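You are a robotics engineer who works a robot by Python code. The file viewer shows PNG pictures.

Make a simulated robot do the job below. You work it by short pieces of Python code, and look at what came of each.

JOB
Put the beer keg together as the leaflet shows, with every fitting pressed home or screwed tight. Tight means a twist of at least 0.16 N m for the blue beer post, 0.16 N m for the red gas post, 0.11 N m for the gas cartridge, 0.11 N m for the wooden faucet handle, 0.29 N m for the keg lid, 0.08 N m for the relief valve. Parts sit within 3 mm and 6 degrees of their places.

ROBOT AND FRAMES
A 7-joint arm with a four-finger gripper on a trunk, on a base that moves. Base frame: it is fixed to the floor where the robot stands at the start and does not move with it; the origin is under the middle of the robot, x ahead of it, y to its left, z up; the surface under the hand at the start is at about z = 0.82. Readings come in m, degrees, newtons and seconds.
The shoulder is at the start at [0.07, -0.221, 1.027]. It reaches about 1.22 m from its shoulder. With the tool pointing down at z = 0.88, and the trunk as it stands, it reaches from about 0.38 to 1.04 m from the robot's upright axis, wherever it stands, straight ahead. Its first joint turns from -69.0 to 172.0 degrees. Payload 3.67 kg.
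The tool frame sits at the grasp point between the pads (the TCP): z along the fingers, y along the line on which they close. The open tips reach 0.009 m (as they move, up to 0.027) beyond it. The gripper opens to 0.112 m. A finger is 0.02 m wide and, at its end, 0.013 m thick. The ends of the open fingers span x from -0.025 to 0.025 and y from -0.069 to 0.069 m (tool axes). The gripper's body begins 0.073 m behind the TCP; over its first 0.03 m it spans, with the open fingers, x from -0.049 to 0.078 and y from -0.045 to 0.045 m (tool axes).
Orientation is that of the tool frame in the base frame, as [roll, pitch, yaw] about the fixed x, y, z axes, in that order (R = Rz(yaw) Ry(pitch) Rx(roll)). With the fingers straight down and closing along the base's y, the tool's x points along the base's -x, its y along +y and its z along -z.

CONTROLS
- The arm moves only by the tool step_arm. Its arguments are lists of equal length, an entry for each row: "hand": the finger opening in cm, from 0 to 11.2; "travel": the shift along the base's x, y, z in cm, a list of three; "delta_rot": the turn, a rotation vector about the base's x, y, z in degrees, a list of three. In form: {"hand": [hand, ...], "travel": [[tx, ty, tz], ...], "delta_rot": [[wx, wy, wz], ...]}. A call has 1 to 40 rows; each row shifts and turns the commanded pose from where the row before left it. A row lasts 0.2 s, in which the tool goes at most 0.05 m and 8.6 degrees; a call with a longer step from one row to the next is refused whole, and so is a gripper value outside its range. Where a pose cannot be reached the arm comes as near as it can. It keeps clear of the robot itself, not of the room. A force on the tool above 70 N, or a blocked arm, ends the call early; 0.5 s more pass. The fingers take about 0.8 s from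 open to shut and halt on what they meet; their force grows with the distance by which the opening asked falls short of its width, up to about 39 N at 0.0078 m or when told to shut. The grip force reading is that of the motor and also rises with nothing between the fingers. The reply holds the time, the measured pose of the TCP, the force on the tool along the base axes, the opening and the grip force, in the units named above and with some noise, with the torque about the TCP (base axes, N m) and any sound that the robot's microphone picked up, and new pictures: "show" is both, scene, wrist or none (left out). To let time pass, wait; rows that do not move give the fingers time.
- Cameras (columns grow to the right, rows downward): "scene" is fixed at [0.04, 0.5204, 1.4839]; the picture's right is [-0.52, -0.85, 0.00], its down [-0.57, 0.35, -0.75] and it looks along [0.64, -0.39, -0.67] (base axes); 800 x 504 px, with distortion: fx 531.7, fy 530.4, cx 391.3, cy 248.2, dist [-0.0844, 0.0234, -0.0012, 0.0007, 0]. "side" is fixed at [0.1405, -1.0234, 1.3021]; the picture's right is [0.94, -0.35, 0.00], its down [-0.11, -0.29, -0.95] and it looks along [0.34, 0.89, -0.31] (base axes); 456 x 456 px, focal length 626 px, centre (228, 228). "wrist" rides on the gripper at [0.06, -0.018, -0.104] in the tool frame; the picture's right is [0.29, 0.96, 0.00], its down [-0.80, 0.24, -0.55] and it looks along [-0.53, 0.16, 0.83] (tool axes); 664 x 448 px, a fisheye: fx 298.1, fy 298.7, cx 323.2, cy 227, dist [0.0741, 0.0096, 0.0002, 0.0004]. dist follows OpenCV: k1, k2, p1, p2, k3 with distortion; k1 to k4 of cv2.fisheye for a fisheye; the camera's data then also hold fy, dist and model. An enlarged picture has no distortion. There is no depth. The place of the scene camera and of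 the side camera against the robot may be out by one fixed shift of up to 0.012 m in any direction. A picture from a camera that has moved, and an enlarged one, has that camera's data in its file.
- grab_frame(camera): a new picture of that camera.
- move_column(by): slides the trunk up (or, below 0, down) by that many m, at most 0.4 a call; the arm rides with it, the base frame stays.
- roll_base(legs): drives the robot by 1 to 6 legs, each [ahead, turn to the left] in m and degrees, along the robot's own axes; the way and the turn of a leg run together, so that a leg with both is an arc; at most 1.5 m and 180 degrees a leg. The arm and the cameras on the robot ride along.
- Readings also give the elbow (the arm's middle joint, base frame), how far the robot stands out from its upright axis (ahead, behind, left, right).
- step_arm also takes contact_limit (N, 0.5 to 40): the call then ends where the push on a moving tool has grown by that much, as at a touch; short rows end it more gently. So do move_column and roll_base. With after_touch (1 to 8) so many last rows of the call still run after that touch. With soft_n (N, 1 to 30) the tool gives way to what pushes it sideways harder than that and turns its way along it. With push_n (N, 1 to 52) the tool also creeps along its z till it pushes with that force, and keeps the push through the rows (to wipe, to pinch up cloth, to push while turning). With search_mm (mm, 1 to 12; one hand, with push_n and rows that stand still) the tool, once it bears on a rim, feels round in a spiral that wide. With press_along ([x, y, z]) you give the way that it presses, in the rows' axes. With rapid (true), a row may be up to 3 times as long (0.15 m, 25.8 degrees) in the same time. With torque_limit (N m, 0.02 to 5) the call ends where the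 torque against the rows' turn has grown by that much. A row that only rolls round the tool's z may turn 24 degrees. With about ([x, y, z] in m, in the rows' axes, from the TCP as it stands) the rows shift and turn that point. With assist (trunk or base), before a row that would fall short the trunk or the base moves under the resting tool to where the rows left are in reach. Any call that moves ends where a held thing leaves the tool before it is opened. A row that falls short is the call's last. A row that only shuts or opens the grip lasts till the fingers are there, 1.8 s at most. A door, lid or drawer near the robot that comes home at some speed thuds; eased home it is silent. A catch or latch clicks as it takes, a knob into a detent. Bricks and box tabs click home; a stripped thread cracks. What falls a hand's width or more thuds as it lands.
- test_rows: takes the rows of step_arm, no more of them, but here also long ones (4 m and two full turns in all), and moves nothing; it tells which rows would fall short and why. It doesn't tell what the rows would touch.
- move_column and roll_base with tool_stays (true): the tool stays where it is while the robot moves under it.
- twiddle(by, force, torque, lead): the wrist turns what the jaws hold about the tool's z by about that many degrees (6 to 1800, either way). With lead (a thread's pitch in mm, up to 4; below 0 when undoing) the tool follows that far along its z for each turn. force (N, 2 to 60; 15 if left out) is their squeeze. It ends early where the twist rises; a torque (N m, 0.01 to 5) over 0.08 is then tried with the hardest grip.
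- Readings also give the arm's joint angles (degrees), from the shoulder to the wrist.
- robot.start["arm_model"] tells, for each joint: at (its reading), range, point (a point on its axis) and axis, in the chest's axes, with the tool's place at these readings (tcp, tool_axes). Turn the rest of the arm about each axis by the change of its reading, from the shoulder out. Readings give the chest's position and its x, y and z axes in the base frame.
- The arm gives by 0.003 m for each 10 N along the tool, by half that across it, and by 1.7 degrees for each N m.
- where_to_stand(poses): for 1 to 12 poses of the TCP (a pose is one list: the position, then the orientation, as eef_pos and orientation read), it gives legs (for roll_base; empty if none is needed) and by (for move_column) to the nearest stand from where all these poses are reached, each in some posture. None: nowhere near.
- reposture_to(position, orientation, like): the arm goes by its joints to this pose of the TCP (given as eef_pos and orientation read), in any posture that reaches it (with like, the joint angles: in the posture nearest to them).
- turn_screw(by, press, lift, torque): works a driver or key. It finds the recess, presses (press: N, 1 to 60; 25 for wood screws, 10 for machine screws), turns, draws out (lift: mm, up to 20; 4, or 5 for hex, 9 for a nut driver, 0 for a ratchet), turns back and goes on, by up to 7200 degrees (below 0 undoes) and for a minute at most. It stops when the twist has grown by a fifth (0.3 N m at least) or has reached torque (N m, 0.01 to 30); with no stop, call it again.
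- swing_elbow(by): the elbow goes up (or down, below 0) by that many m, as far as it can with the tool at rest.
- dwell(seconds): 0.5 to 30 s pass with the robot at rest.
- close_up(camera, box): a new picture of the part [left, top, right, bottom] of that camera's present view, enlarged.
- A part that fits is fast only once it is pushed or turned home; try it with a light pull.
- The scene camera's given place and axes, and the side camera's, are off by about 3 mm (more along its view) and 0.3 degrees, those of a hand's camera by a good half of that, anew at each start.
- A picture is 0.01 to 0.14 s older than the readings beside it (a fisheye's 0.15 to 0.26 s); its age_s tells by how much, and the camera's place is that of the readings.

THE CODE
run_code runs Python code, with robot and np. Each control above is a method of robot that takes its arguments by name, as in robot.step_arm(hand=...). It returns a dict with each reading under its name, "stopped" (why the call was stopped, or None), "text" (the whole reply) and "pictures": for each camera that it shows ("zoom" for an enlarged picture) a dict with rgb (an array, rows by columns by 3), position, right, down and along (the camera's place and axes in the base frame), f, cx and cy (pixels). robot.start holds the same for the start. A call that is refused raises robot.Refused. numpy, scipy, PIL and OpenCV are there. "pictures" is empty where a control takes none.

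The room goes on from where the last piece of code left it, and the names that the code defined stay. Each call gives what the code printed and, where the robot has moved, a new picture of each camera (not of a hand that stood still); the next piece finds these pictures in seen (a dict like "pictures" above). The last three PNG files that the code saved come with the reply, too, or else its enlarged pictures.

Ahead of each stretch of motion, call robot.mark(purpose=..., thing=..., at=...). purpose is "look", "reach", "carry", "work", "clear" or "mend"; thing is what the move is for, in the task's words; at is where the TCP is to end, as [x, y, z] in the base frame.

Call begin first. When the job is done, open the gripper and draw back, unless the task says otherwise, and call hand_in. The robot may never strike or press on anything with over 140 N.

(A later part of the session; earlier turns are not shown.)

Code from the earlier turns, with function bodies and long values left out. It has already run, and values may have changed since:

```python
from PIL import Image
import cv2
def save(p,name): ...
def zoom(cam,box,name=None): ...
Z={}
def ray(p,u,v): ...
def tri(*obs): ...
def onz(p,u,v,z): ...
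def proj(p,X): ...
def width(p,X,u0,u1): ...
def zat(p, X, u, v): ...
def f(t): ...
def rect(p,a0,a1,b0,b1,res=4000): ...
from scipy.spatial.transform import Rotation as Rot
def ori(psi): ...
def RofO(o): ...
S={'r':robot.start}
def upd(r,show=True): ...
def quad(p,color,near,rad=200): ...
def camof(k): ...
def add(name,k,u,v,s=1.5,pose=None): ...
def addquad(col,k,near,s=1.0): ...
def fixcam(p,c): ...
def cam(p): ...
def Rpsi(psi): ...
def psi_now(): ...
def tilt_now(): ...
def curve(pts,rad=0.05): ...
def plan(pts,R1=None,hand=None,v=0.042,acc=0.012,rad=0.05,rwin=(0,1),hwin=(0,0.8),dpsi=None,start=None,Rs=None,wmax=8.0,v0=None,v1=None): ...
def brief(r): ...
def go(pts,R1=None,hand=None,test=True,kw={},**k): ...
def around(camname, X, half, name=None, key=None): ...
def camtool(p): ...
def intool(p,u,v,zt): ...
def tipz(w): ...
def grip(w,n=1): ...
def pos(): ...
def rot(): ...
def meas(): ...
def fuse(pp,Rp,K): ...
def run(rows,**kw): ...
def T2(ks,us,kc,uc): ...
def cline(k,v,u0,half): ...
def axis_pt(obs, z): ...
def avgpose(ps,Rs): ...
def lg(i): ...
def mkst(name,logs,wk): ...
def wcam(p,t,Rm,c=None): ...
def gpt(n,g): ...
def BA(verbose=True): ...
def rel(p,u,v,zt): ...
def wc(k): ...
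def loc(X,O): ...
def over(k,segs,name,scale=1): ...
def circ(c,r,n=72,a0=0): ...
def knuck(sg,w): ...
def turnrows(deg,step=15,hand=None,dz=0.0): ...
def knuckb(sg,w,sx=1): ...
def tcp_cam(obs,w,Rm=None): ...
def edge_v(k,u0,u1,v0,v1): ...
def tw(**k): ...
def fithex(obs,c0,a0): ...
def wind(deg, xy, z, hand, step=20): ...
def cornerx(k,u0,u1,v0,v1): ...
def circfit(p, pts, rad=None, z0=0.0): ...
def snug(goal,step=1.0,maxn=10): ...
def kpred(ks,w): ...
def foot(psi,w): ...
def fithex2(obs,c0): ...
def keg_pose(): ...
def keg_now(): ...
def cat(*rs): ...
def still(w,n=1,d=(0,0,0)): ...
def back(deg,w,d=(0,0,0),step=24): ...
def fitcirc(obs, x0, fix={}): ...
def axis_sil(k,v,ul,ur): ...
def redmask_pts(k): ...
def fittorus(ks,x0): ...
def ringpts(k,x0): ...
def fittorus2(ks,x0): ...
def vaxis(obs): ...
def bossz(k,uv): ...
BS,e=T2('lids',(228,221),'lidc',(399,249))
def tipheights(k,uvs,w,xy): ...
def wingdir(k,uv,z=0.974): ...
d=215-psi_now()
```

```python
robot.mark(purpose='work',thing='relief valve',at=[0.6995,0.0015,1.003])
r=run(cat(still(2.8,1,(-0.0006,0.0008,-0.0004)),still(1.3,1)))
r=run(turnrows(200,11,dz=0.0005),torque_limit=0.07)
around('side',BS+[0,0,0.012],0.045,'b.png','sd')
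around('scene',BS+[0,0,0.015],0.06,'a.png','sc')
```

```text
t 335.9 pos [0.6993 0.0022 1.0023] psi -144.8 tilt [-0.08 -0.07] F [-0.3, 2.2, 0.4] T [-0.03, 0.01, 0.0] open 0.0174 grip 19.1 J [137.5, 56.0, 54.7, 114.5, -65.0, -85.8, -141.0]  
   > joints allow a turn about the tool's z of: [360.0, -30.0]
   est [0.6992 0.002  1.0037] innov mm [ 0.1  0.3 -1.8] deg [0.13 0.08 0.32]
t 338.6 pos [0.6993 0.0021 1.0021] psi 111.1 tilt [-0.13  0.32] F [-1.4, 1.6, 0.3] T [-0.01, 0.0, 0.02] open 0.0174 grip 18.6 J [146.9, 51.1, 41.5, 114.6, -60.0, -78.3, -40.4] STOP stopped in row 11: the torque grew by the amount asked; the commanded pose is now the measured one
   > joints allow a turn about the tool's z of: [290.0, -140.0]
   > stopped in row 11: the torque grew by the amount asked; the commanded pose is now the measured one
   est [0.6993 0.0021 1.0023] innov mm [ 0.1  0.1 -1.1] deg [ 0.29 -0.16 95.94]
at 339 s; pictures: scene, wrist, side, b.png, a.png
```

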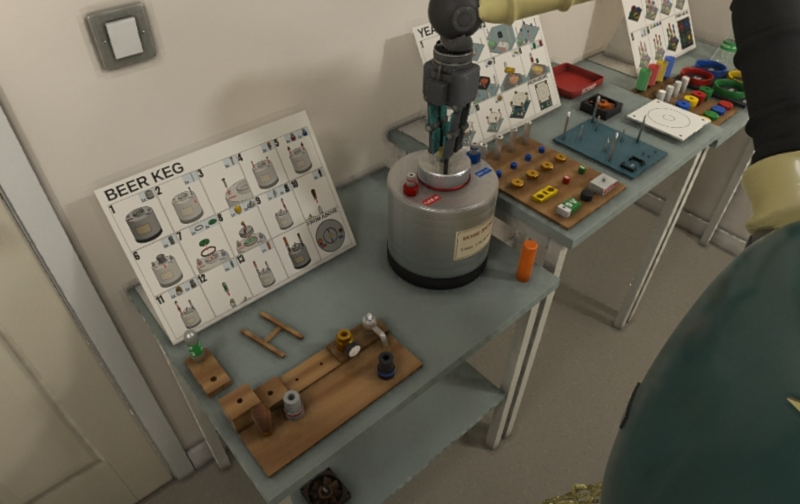

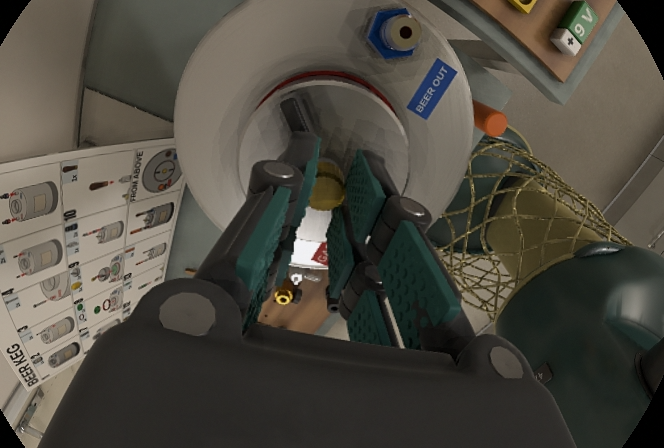

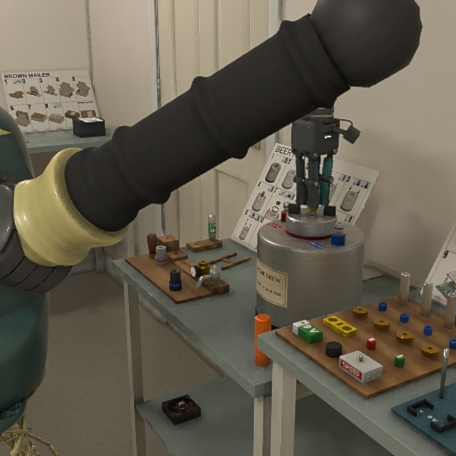

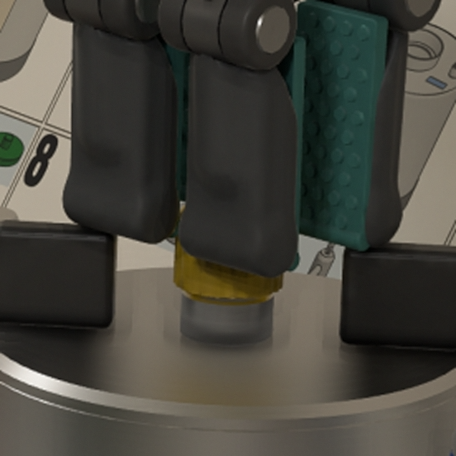

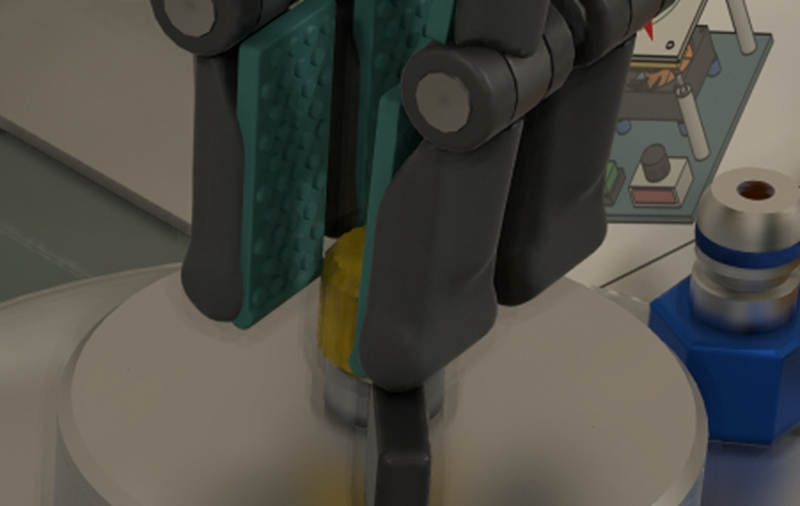

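```python
around('side',BS+[0,0,0.007],0.03,'b.png','sd2')
im=Image.open('b.png'); im=im.resize((1140,1140),Image.BICUBIC); Image.fromarray(np.clip(np.array(im)[...,:3]*2.0,0,255).astype('uint8')).save('b.png')
print(tipheights('sd',[(363,250),(294,271)],0.0174,BS))
print(tipheights('sc',[(243,328),(358,377)],0.0174,BS))
print(T2('sd',(294,271),'sc',(358,377)))
```

```text
[(np.float64(0.975), [-6.0, -3.0]), (np.float64(0.9741), [4.0, -8.0])]
[(np.float64(0.9755), [7.0, -2.0]), (np.float64(0.974), [-9.0, -12.0])]
(array([0.7104, 0.0018, 0.9604]), np.float64(6.73))
at 339 s; pictures: b.png
```

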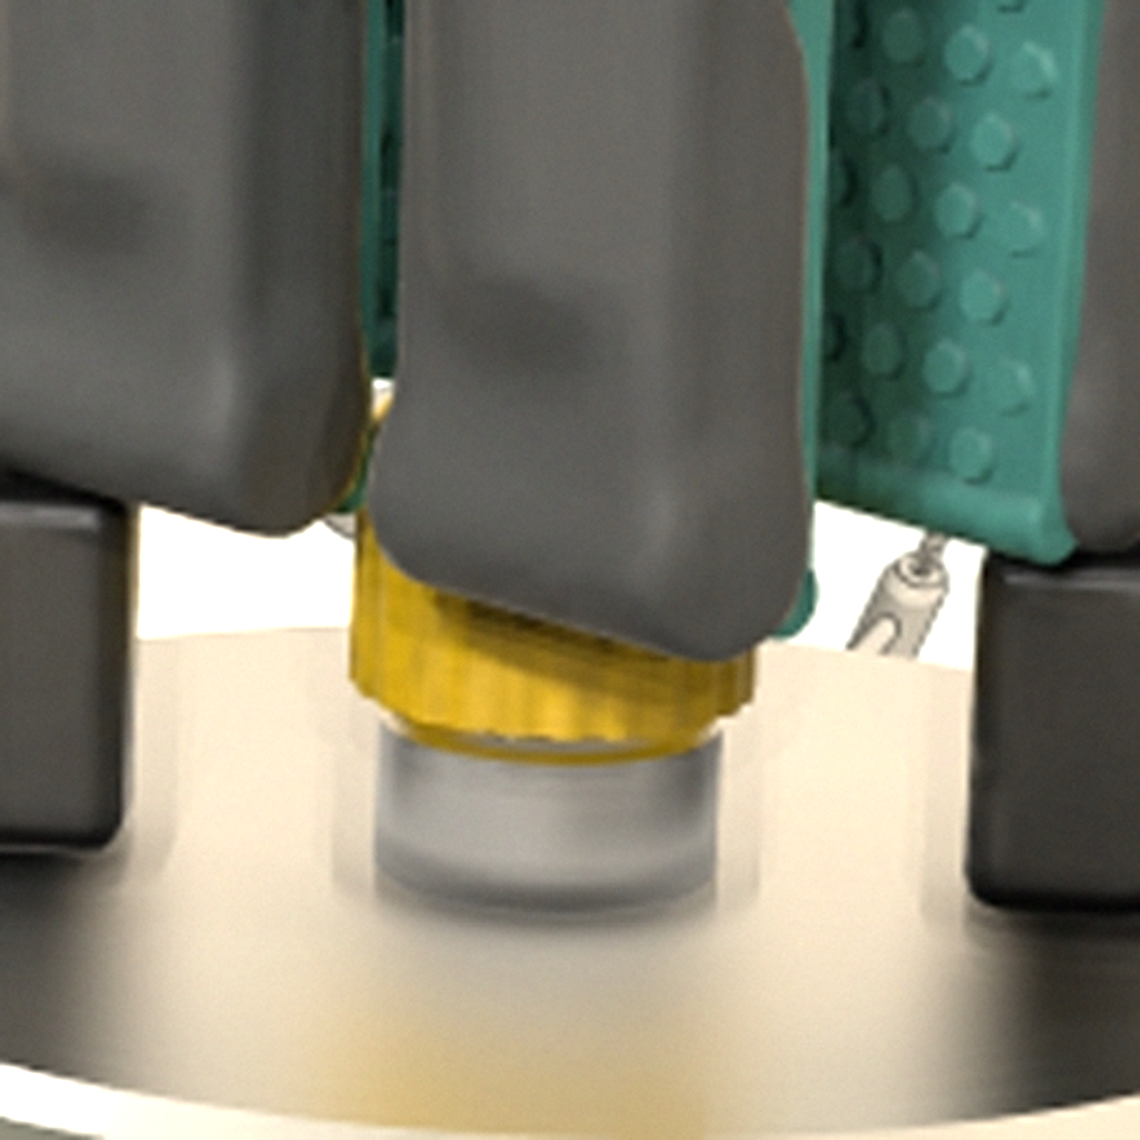

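```python
robot.mark(purpose='reach',thing='relief valve',at=[0.6995,0.0018,1.0045])
d=215-psi_now()
R1=Rpsi(215); rest=((R1)*(Rot.from_euler('z',d,degrees=True)*rot()).inv()).as_rotvec(degrees=True); print(rest)
last=still(2.6,1,(0,0,-0.0012)); last['delta_rot']=[rest.tolist()]
r=run(cat(still(2.6,1),still(2.6,1,(0,0,0.0034)),back(d,2.6),last))
around('side',BS+[0,0,0.012],0.045,'b.png','sd')
around('scene',BS+[0,0,0.015],0.06,'a.png','sc')
```

```text
[ 0.1977 -0.2783 -0.    ]
t 340.9 pos [0.6998 0.001  1.004 ] psi -144.9 tilt [-0.02  0.08] F [-0.7, 0.1, 0.2] T [-0.05, 0.01, -0.01] open 0.0263 grip 0.0 J [137.0, 56.4, 55.5, 114.5, -65.2, -86.2, -140.8]  
   > joints allow a turn about the tool's z of: [360.0, -30.0]
   est [0.6994 0.0018 1.0044] innov mm [ 0.5 -1.1 -0.5] deg [0.3  0.09 0.2 ]
at 341 s; pictures: scene, wrist, side, b.png, a.png
```

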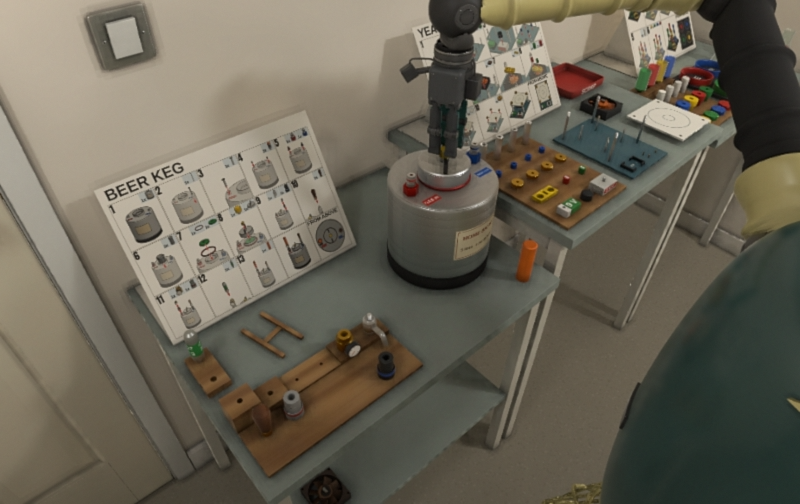

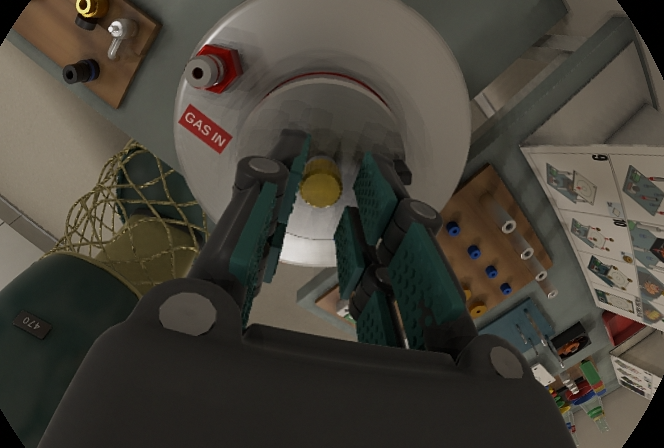

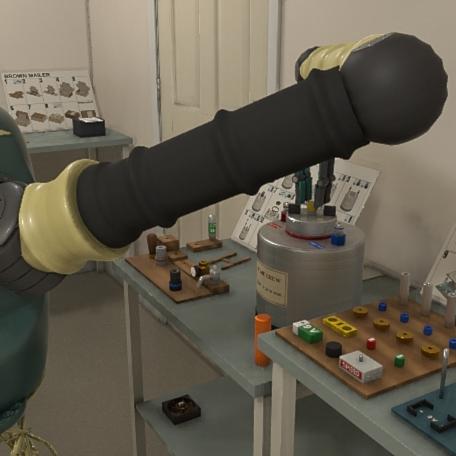

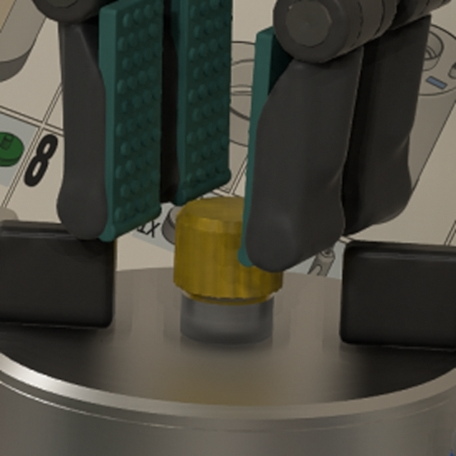

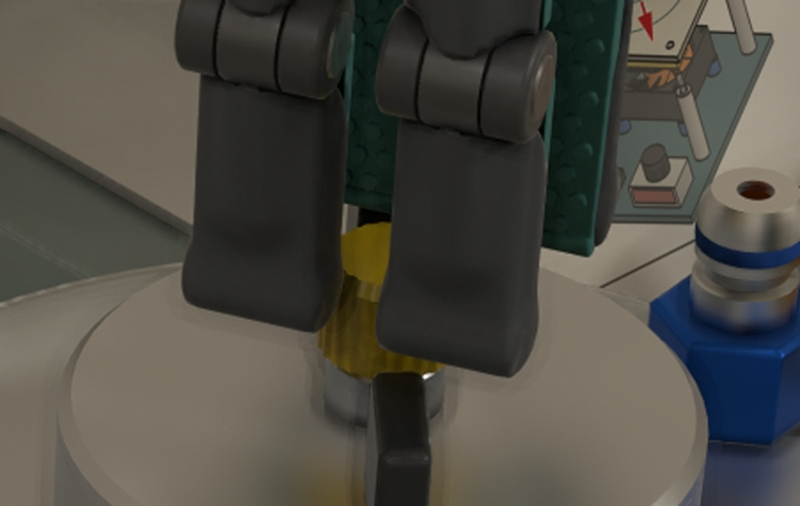

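```python
robot.mark(purpose='work',thing='relief valve',at=[0.6995,0.0018,1.004])
r=run(cat(still(2.6,1,(-0.0003,0.0004,0.0)),still(1.42,1)))
r=run(turnrows(220,11,dz=0.0004),torque_limit=0.07)
around('side',BS+[0,0,0.012],0.045,'b.png','sd')
around('scene',BS+[0,0,0.015],0.06,'a.png','sc')
```

```text
t 341.6 pos [0.6994 0.0013 1.0054] psi -144.9 tilt [-0.03  0.17] F [1.1, 1.9, 2.6] T [0.05, 0.0, 0.02] open 0.0144 grip 1.9 J [137.1, 56.4, 55.6, 114.5, -65.1, -86.1, -140.8]  
   > joints allow a turn about the tool's z of: [360.0, -30.0]
   est [0.6992 0.002  1.0046] innov mm [ 0.3 -0.9  1. ] deg [0.37 0.04 0.05]
t 346.0 pos [0.6993 0.0015 1.0049] psi -5.0 tilt [ 0.04 -0.1 ] F [0.6, 2.3, 2.4] T [0.1, -0.04, 0.0] open 0.0141 grip 1.5 J [158.4, 38.1, 22.6, 114.6, -47.7, -65.4, 65.8]  
   > joints allow a turn about the tool's z of: [170.0, -250.0]
   est [0.6992 0.0019 1.0044] innov mm [ 0.1 -0.5  0.7] deg [ 0.21 -0.49 -0.06]
at 346 s; pictures: scene, wrist, side, b.png, a.png
```

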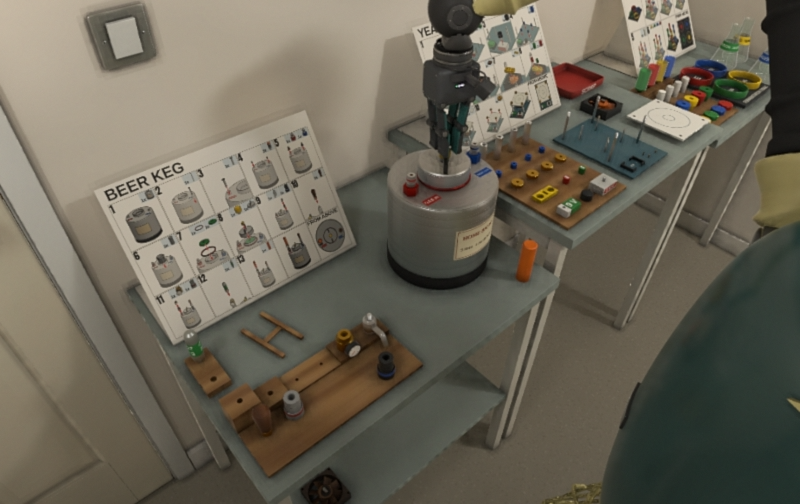

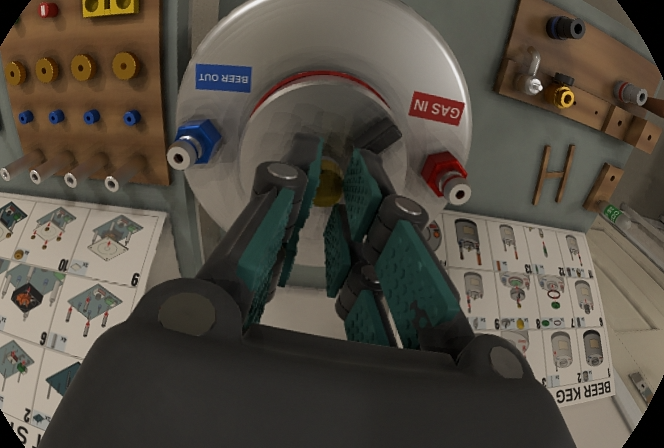

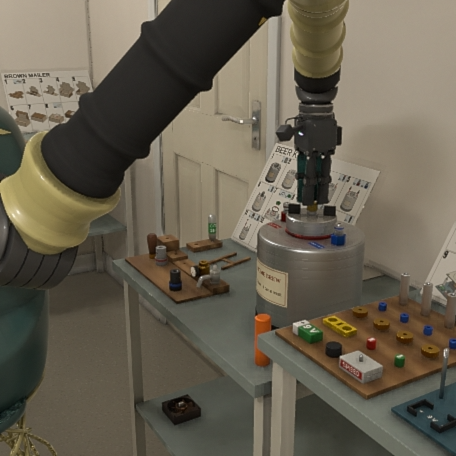

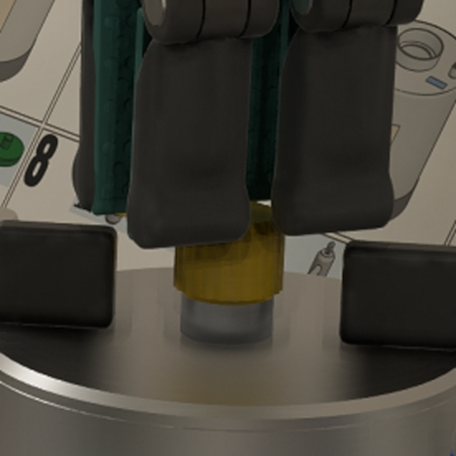

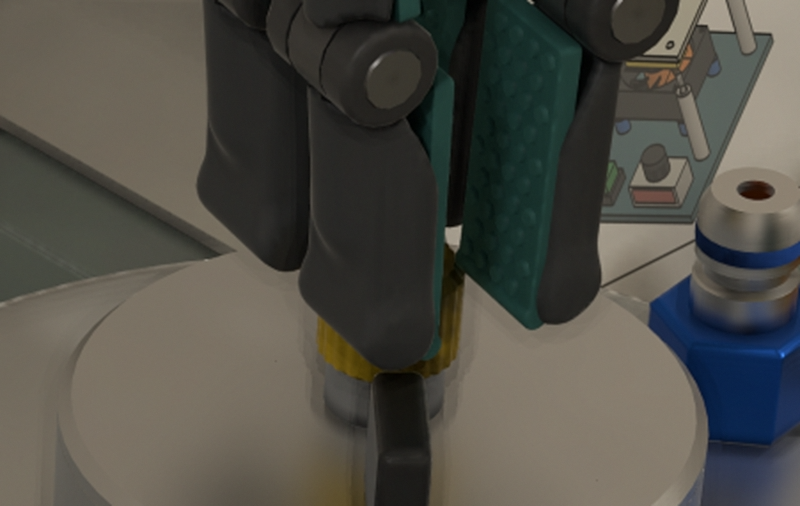

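```python
old=Z['sd2']['rgb']
around('side',BS+[0,0,0.007],0.03,'b.png','sd2')
a=np.concatenate([old[200:400,110:340],Z['sd2']['rgb'][200:400,110:340]],1)
Image.fromarray(np.clip(cv2.resize(a,None,fx=3,fy=3,interpolation=cv2.INTER_CUBIC)*2.0,0,255).astype('uint8')).save('b.png')
print(tipheights('sc',[(535,329),(432,360)],0.0141,BS))
```

```text
[(np.float64(0.9786), [-15.0, 2.0]), (np.float64(0.9769), [5.0, -6.0])]
at 346 s; pictures: b.png
```

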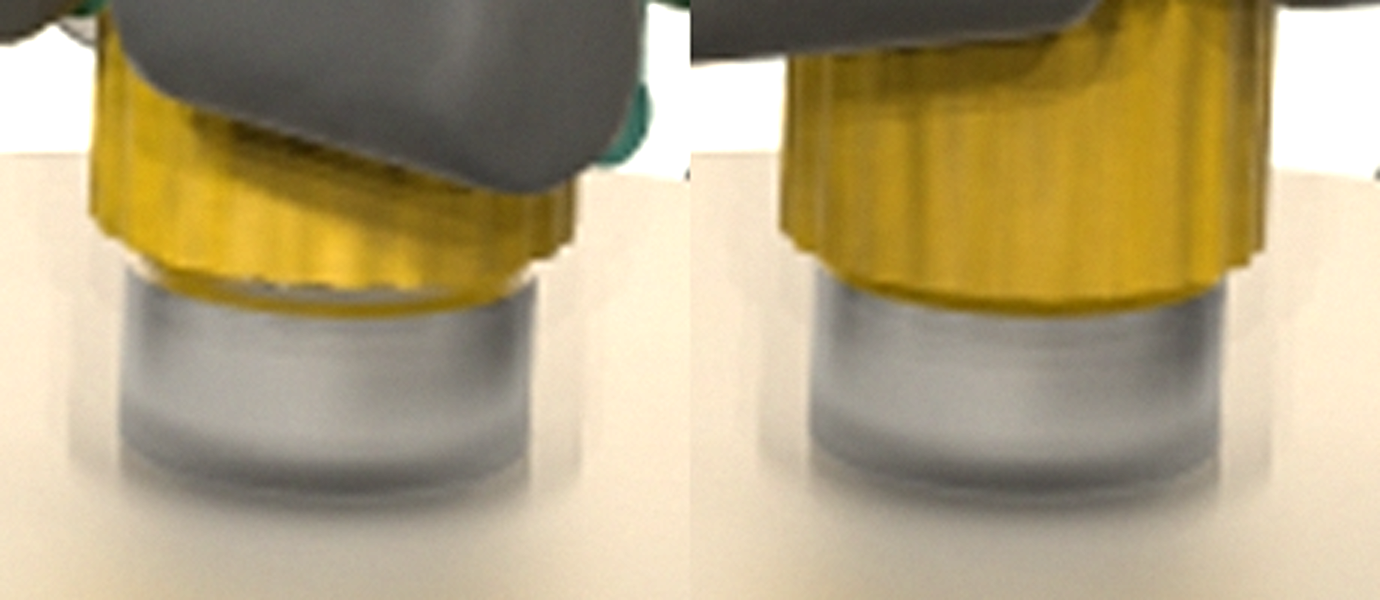

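```python
robot.mark(purpose='work',thing='relief valve',at=[0.6993,0.0020,1.003])
d=218-psi_now()
r=run(cat(still(1.42,1,(0,0.0002,0.004)),back(d,1.42),still(1.42,2,(0,0,-0.0050)),still(1.42,2)))
r=run(turnrows(240,12,dz=0.0006),torque_limit=0.06)
old=Z['sd2']['rgb']
around('side',BS+[0,0,0.007],0.03,'b.png','sd2')
a=np.concatenate([old[200:400,110:340],Z['sd2']['rgb'][200:400,110:340]],1)
Image.fromarray(np.clip(cv2.resize(a,None,fx=3,fy=3,interpolation=cv2.INTER_CUBIC)*2.0,0,255).astype('uint8')).save('b.png')
around('scene',BS+[0,0,0.015],0.06,'a.png','sc')
```

```text
t 349.0 pos [0.6987 0.0016 1.0054] psi -141.9 tilt [-0.08  0.09] F [0.2, -0.5, 5.0] T [-0.05, -0.02, 0.01] open 0.0144 grip 0.8 J [136.4, 56.4, 56.3, 114.4, -65.4, -86.6, -143.5]  
   > mean force: [0.94, -0.28, 5.64]
   > joints allow a turn about the tool's z of: [360.0, -30.0]
   est [0.6991 0.0019 1.0039] innov mm [-0.5 -0.5  2. ] deg [ 0.18 -0.05  0.2 ]
t 355.1 pos [0.6993 0.0017 1.0039] psi -22.0 tilt [ 0.02 -0.1 ] F [-1.1, 2.8, 2.9] T [0.09, 0.05, 0.05] open 0.0144 grip 1.4 J [159.3, 35.9, 20.4, 114.4, -45.4, -63.9, 80.7]  
   > joints allow a turn about the tool's z of: [150.0, -270.0]
   est [0.6991 0.0019 1.0035] innov mm [ 0.2 -0.2  0.6] deg [ 0.04 -0.22 -0.05]
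at 355 s; pictures: scene, wrist, side, b.png, a.png
```

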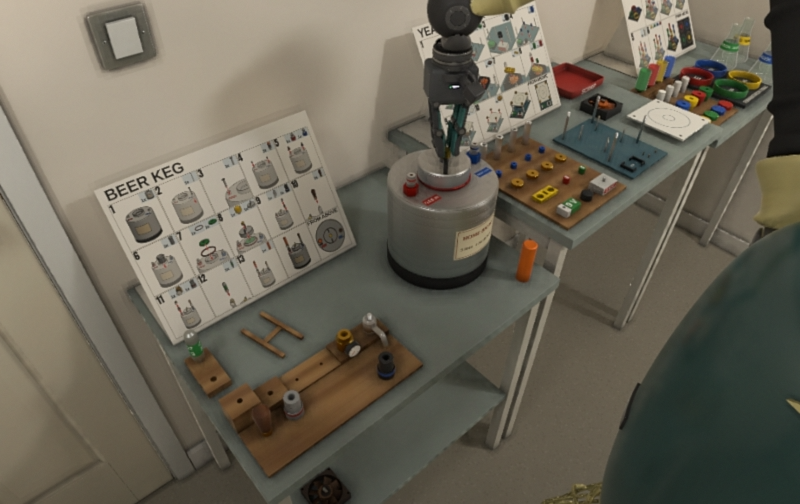

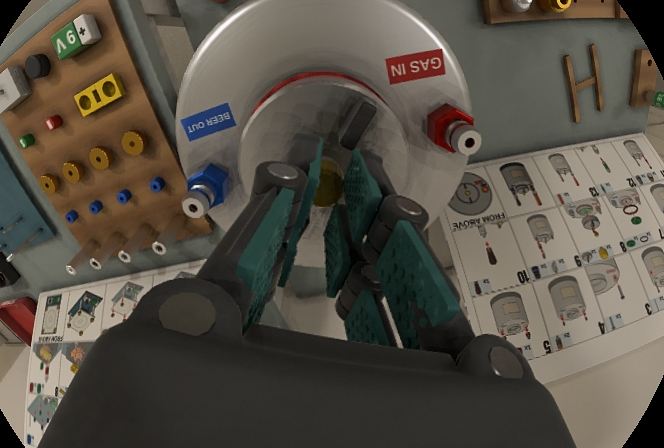

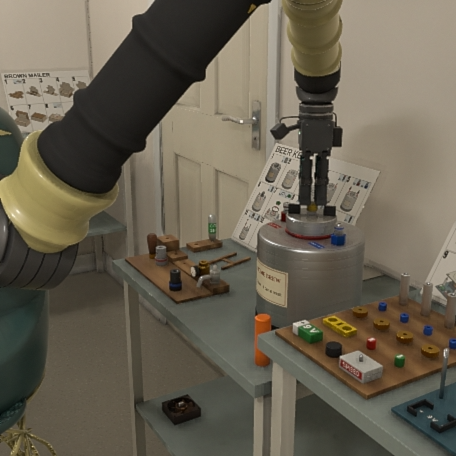

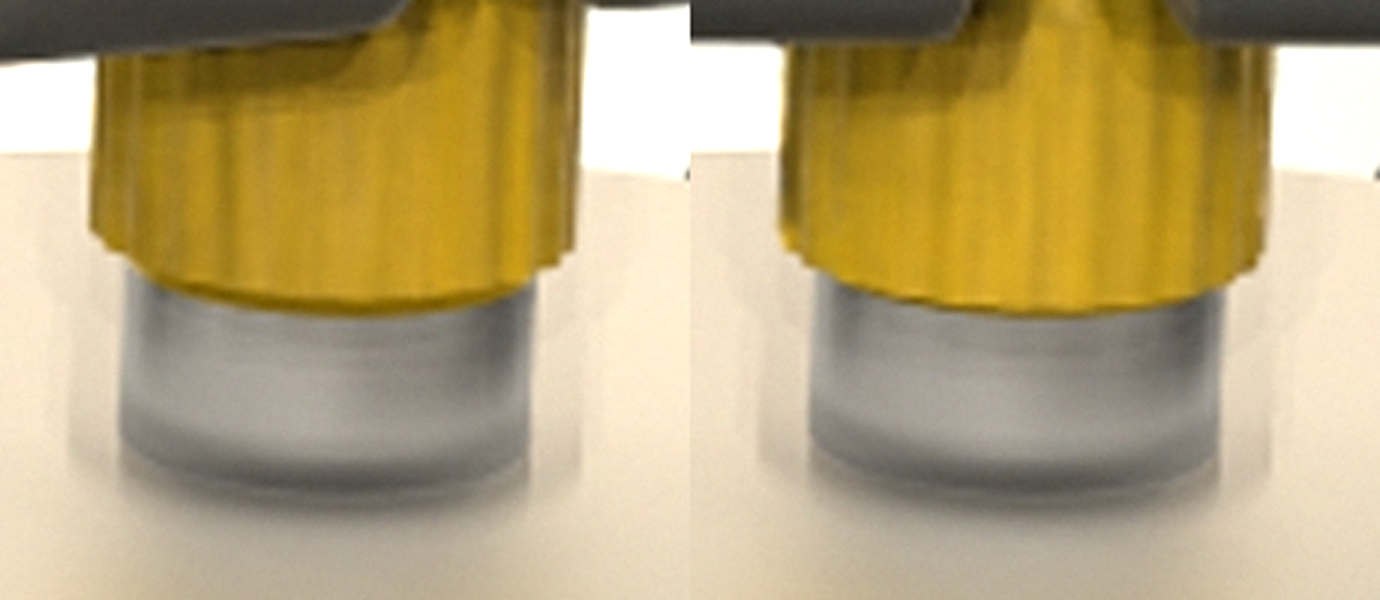

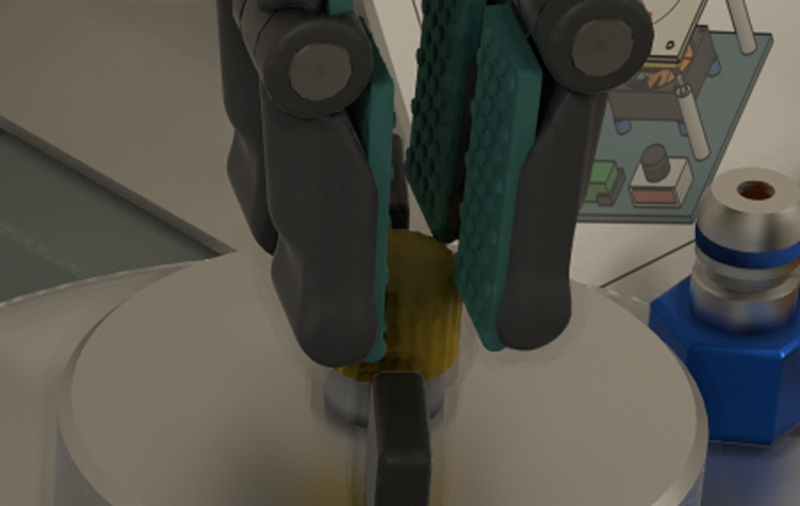

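```python
robot.mark(purpose='work',thing='relief valve',at=[0.6993,0.0021,0.9975])
a=still(2.5,2,(0,0.0002,-0.006)); a['delta_rot']=[[0,0,-1.5]]*2
S['p'][2]=1.0032
r=run(cat(still(2.5,1),a,still(1.3,1),still(1.3,3)))
around('scene',BS+[0,0,0.015],0.06,'a.png','sc')
around('side',BS+[0,0,0.012],0.045,'b.png','sd')
```

```text
t 358.2 pos [0.6988 0.0013 0.998 ] psi -24.9 tilt [-0.01 -0.07] F [-1.3, 1.1, 0.8] T [0.0, 0.05, 0.05] open 0.0179 grip 18.3 J [159.1, 35.3, 19.6, 114.8, -45.0, -62.7, 83.0]  
   > mean force: [0.1, 0.89, 0.61]
   > joints allow a turn about the tool's z of: [150.0, -270.0]
   est [0.6991 0.0019 0.9974] innov mm [-0.3 -0.8  0.8] deg [0.15 0.11 0.26]
at 358 s; pictures: scene, wrist, side, a.png, b.png
```

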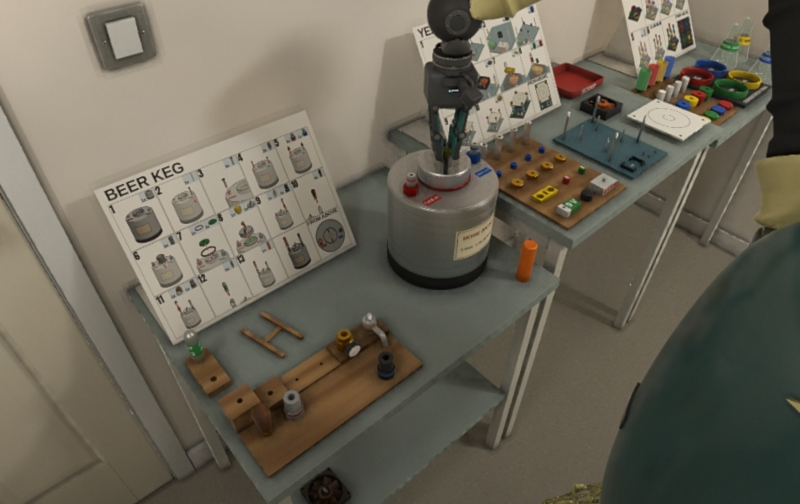

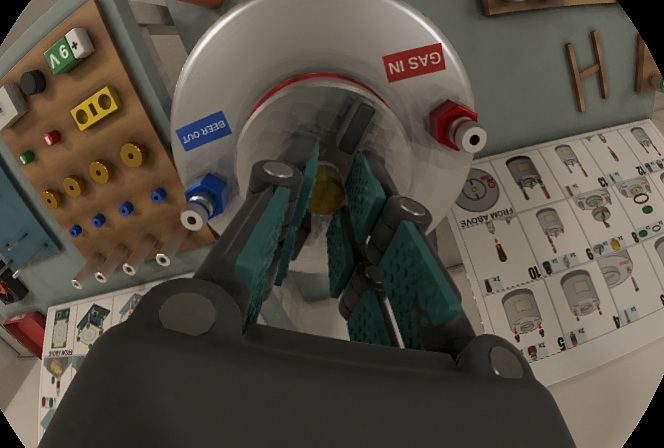

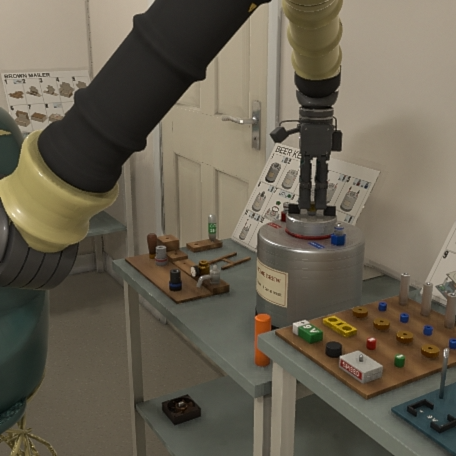

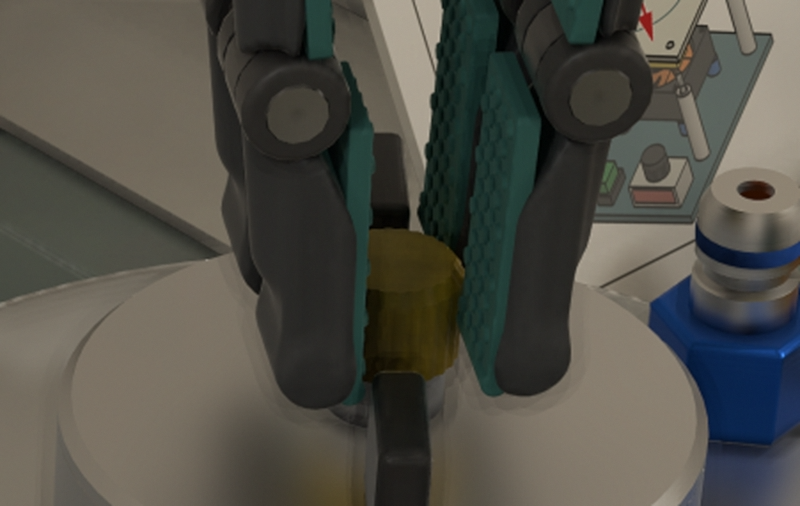

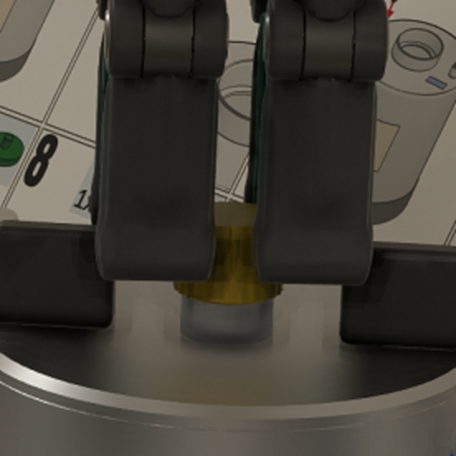

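```python
T=snug(0.125,0.5,10); print(psi_now())
```

```text
0 Tz [-0.02, -0.02, 0.09] F [-0.2, 1.8, 1.4] open 0.0179 yaw 155.1 []
1 Tz [-0.07, -0.01, 0.1] F [1.7, 0.0, 1.0] open 0.0179 yaw 154.1 []
2 Tz [0.02, 0.05, 0.06] F [-0.7, 1.4, 0.6] open 0.0179 yaw 153.9 []
3 Tz [-0.1, -0.02, 0.11] F [2.9, 0.1, 1.3] open 0.0179 yaw 153.4 []
4 Tz [-0.02, -0.01, 0.08] F [2.4, -0.5, 1.1] open 0.0179 yaw 152.9 []
5 Tz [-0.01, 0.03, 0.1] F [2.8, -0.6, 1.5] open 0.0179 yaw 152.5 []
6 Tz [0.01, -0.01, 0.08] F [3.3, 0.5, 1.5] open 0.0179 yaw 152.0 []
7 Tz [-0.02, 0.0, 0.05] F [3.3, -1.1, 1.3] open 0.0179 yaw 151.1 []
8 Tz [0.02, -0.03, 0.1] F [3.4, -0.5, 0.2] open 0.0179 yaw 150.7 []
9 Tz [0.02, -0.06, 0.11] F [3.0, 0.7, 0.8] open 0.0179 yaw 150.4 []
-29.896855874702027
at 362 s; pictures: scene, wrist, side
```

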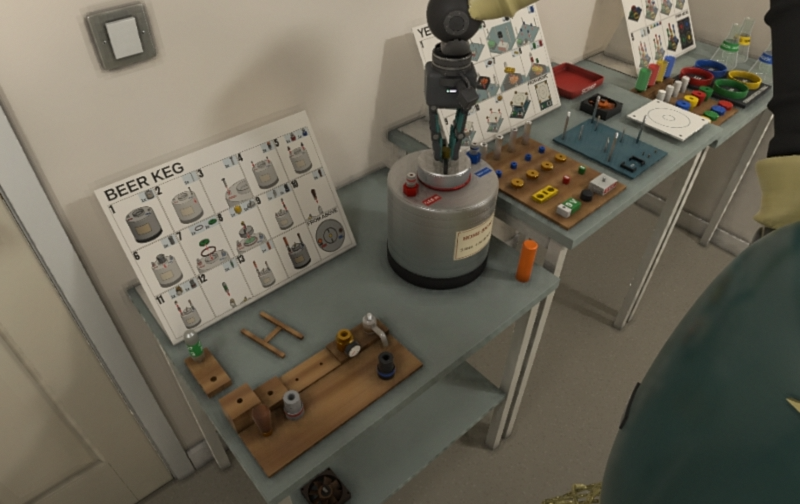

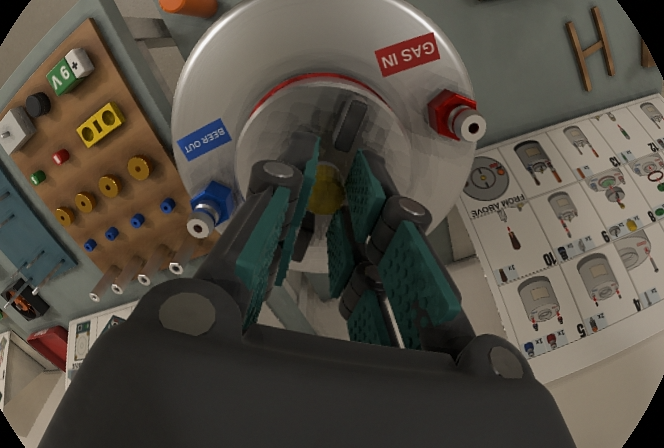

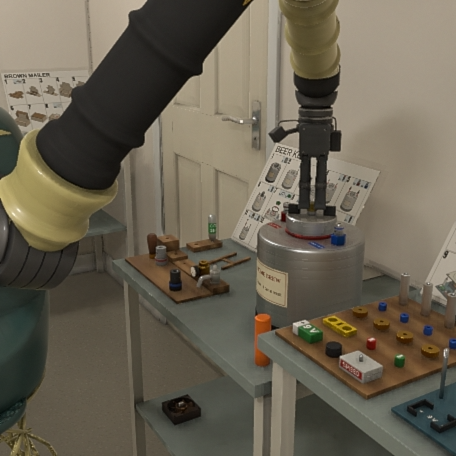

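```python
o1=Z['sd']['rgb']; o2=Z['sc']['rgb']
around('scene',BS+[0,0,0.015],0.06,None,'sc'); around('side',BS+[0,0,0.012],0.045,None,'sd')
def up(a,f,g=3.0): return np.clip(cv2.resize(a.astype('float32'),None,fx=f,fy=f,interpolation=cv2.INTER_CUBIC)*g,0,255).astype('uint8')
Image.fromarray(np.concatenate([up(o1[260:320,165:295],8),up(Z['sd']['rgb'][260:320,165:295],8)],0)).save('a.png')
Image.fromarray(np.concatenate([up(o2[220:390,340:480],5),up(Z['sc']['rgb'][220:390,340:480],5)],1)).save('b.png')
```

```text
at 362 s; pictures: a.png, b.png
```

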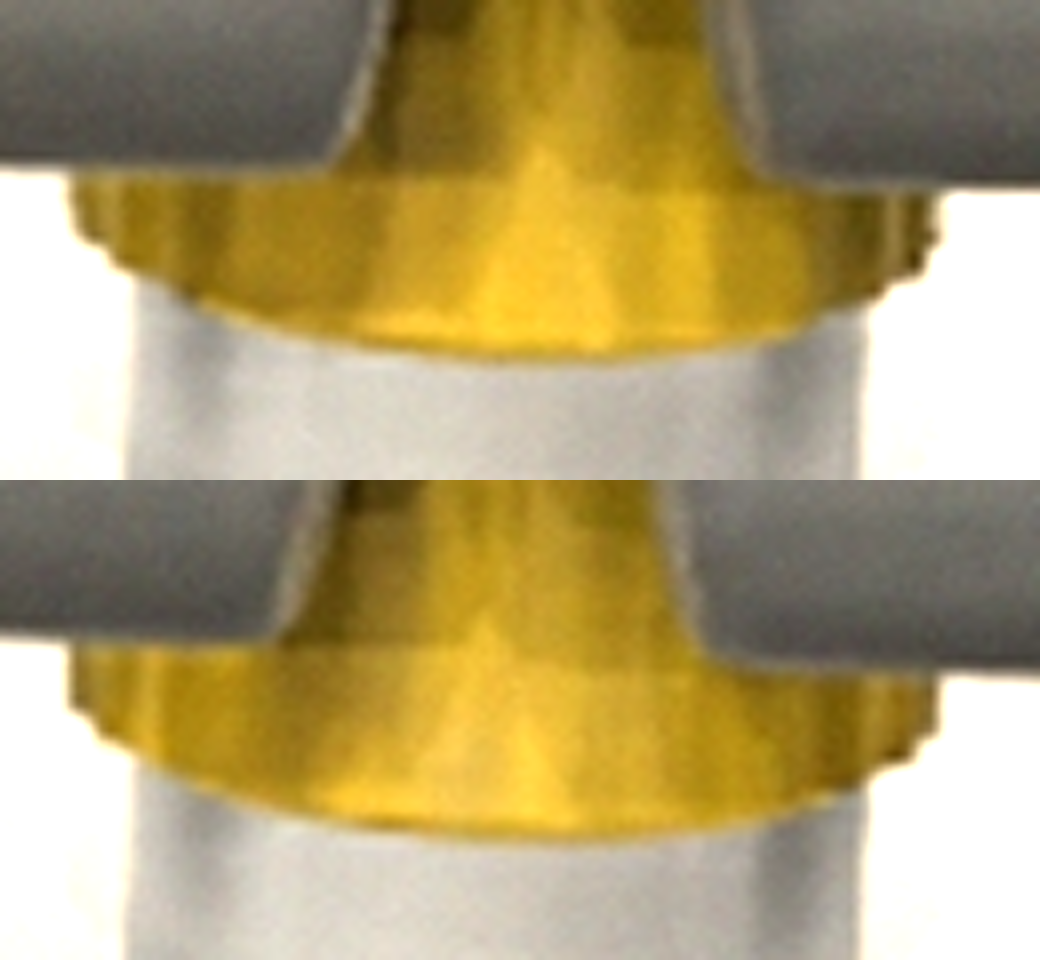

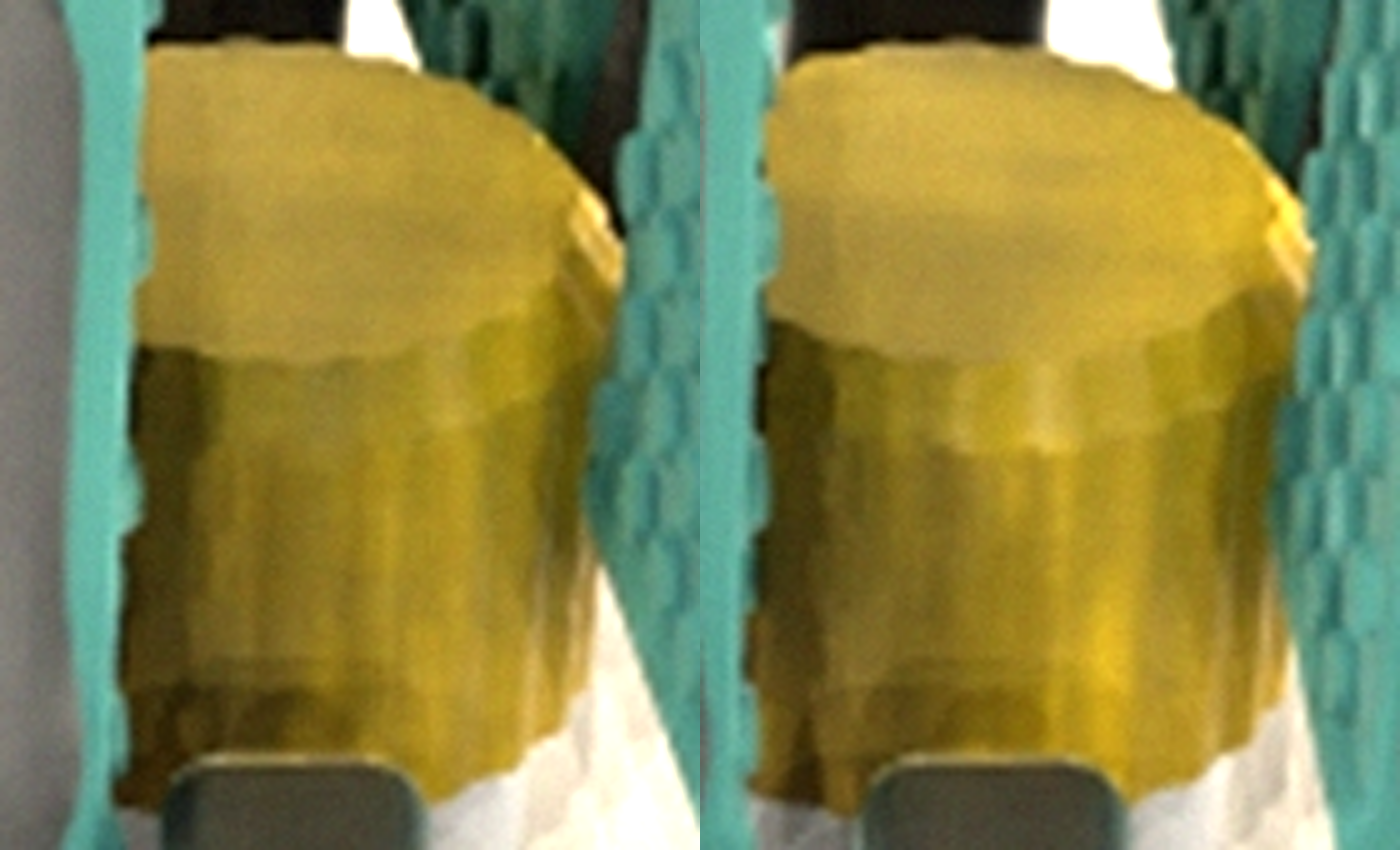

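```python
rows=turnrows(10.5,0.9); n=len(rows['hand']); rows['travel']=[[0.03/n,0,0]]*n
r=run(rows,torque_limit=0.06)
def readT(n=8):
    T=[]
    for i in range(n):
        q=robot.grab_frame(camera='wrist')
        if 'torque' not in q: print(q.keys()); break
        T.append(q['torque'][2])
    return T
print(readT())
around('scene',BS+[0,0,0.015],0.06,'a.png','sc')
```

```text
t 366.4 pos [0.6989 0.0013 0.9979] psi -40.4 tilt [-0.1  -0.02] F [0.0, 0.7, 1.2] T [-0.06, 0.08, 0.16] open 0.0179 grip 19.2 J [160.3, 32.2, 16.5, 114.7, -41.4, -60.4, 95.7]  
   > joints allow a turn about the tool's z of: [130.0, -290.0]
   est [0.6992 0.0017 0.9975] innov mm [-0.5 -0.6  0.5] deg [ 0.18  0.26 -0.  ]
dict_keys(['stopped', 'text', 'taken', 'pictures'])
[]
at 366 s; pictures: scene, wrist, side, a.png
```

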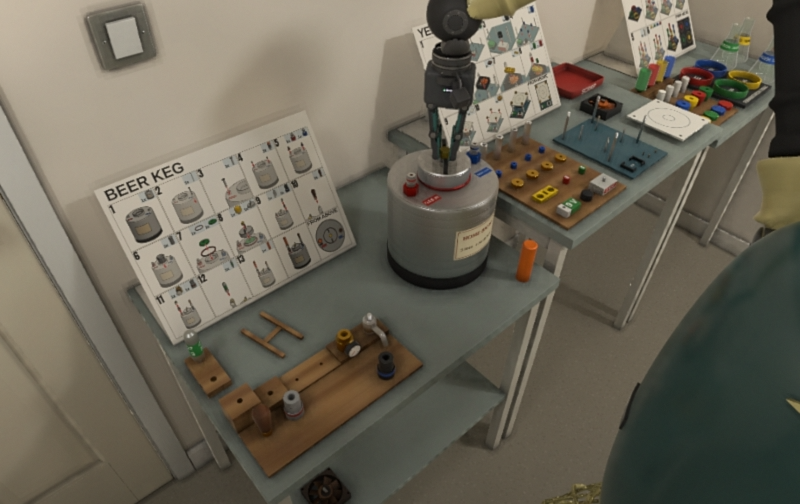

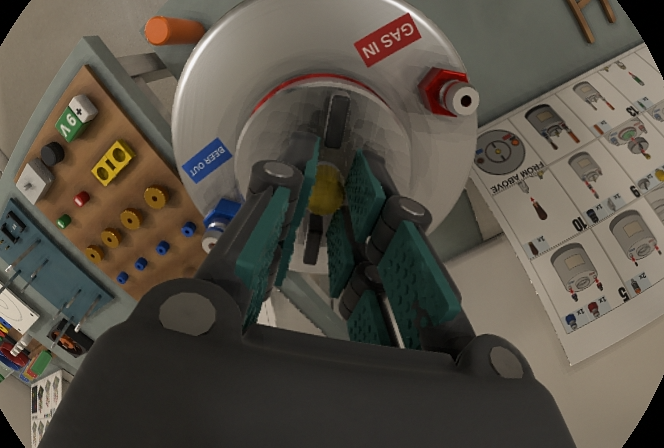

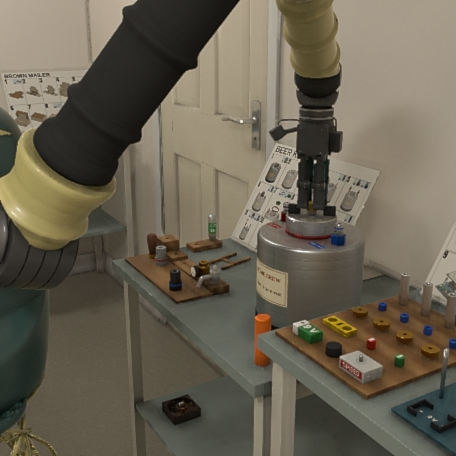

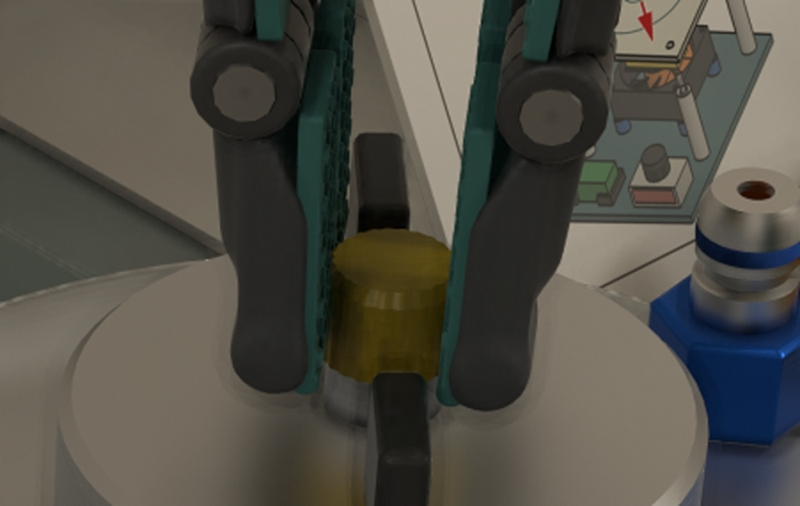

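```python
r=robot.dwell(seconds=0.5); print(r['torque'],r['wrist_force'])
z=zoom('scene',[200,170,360,290],'a.png')
z=zoom('scene',[150,230,310,345],'b.png')
around('scene',(0.535,0.265,0.76),0.09,'c.png','sc')
```

```text
[-0.07, 0.15, 0.07] [-1.1, 0.5, 1.5]
at 367 s; pictures: scene, wrist, side, a.png, b.png, c.png
```

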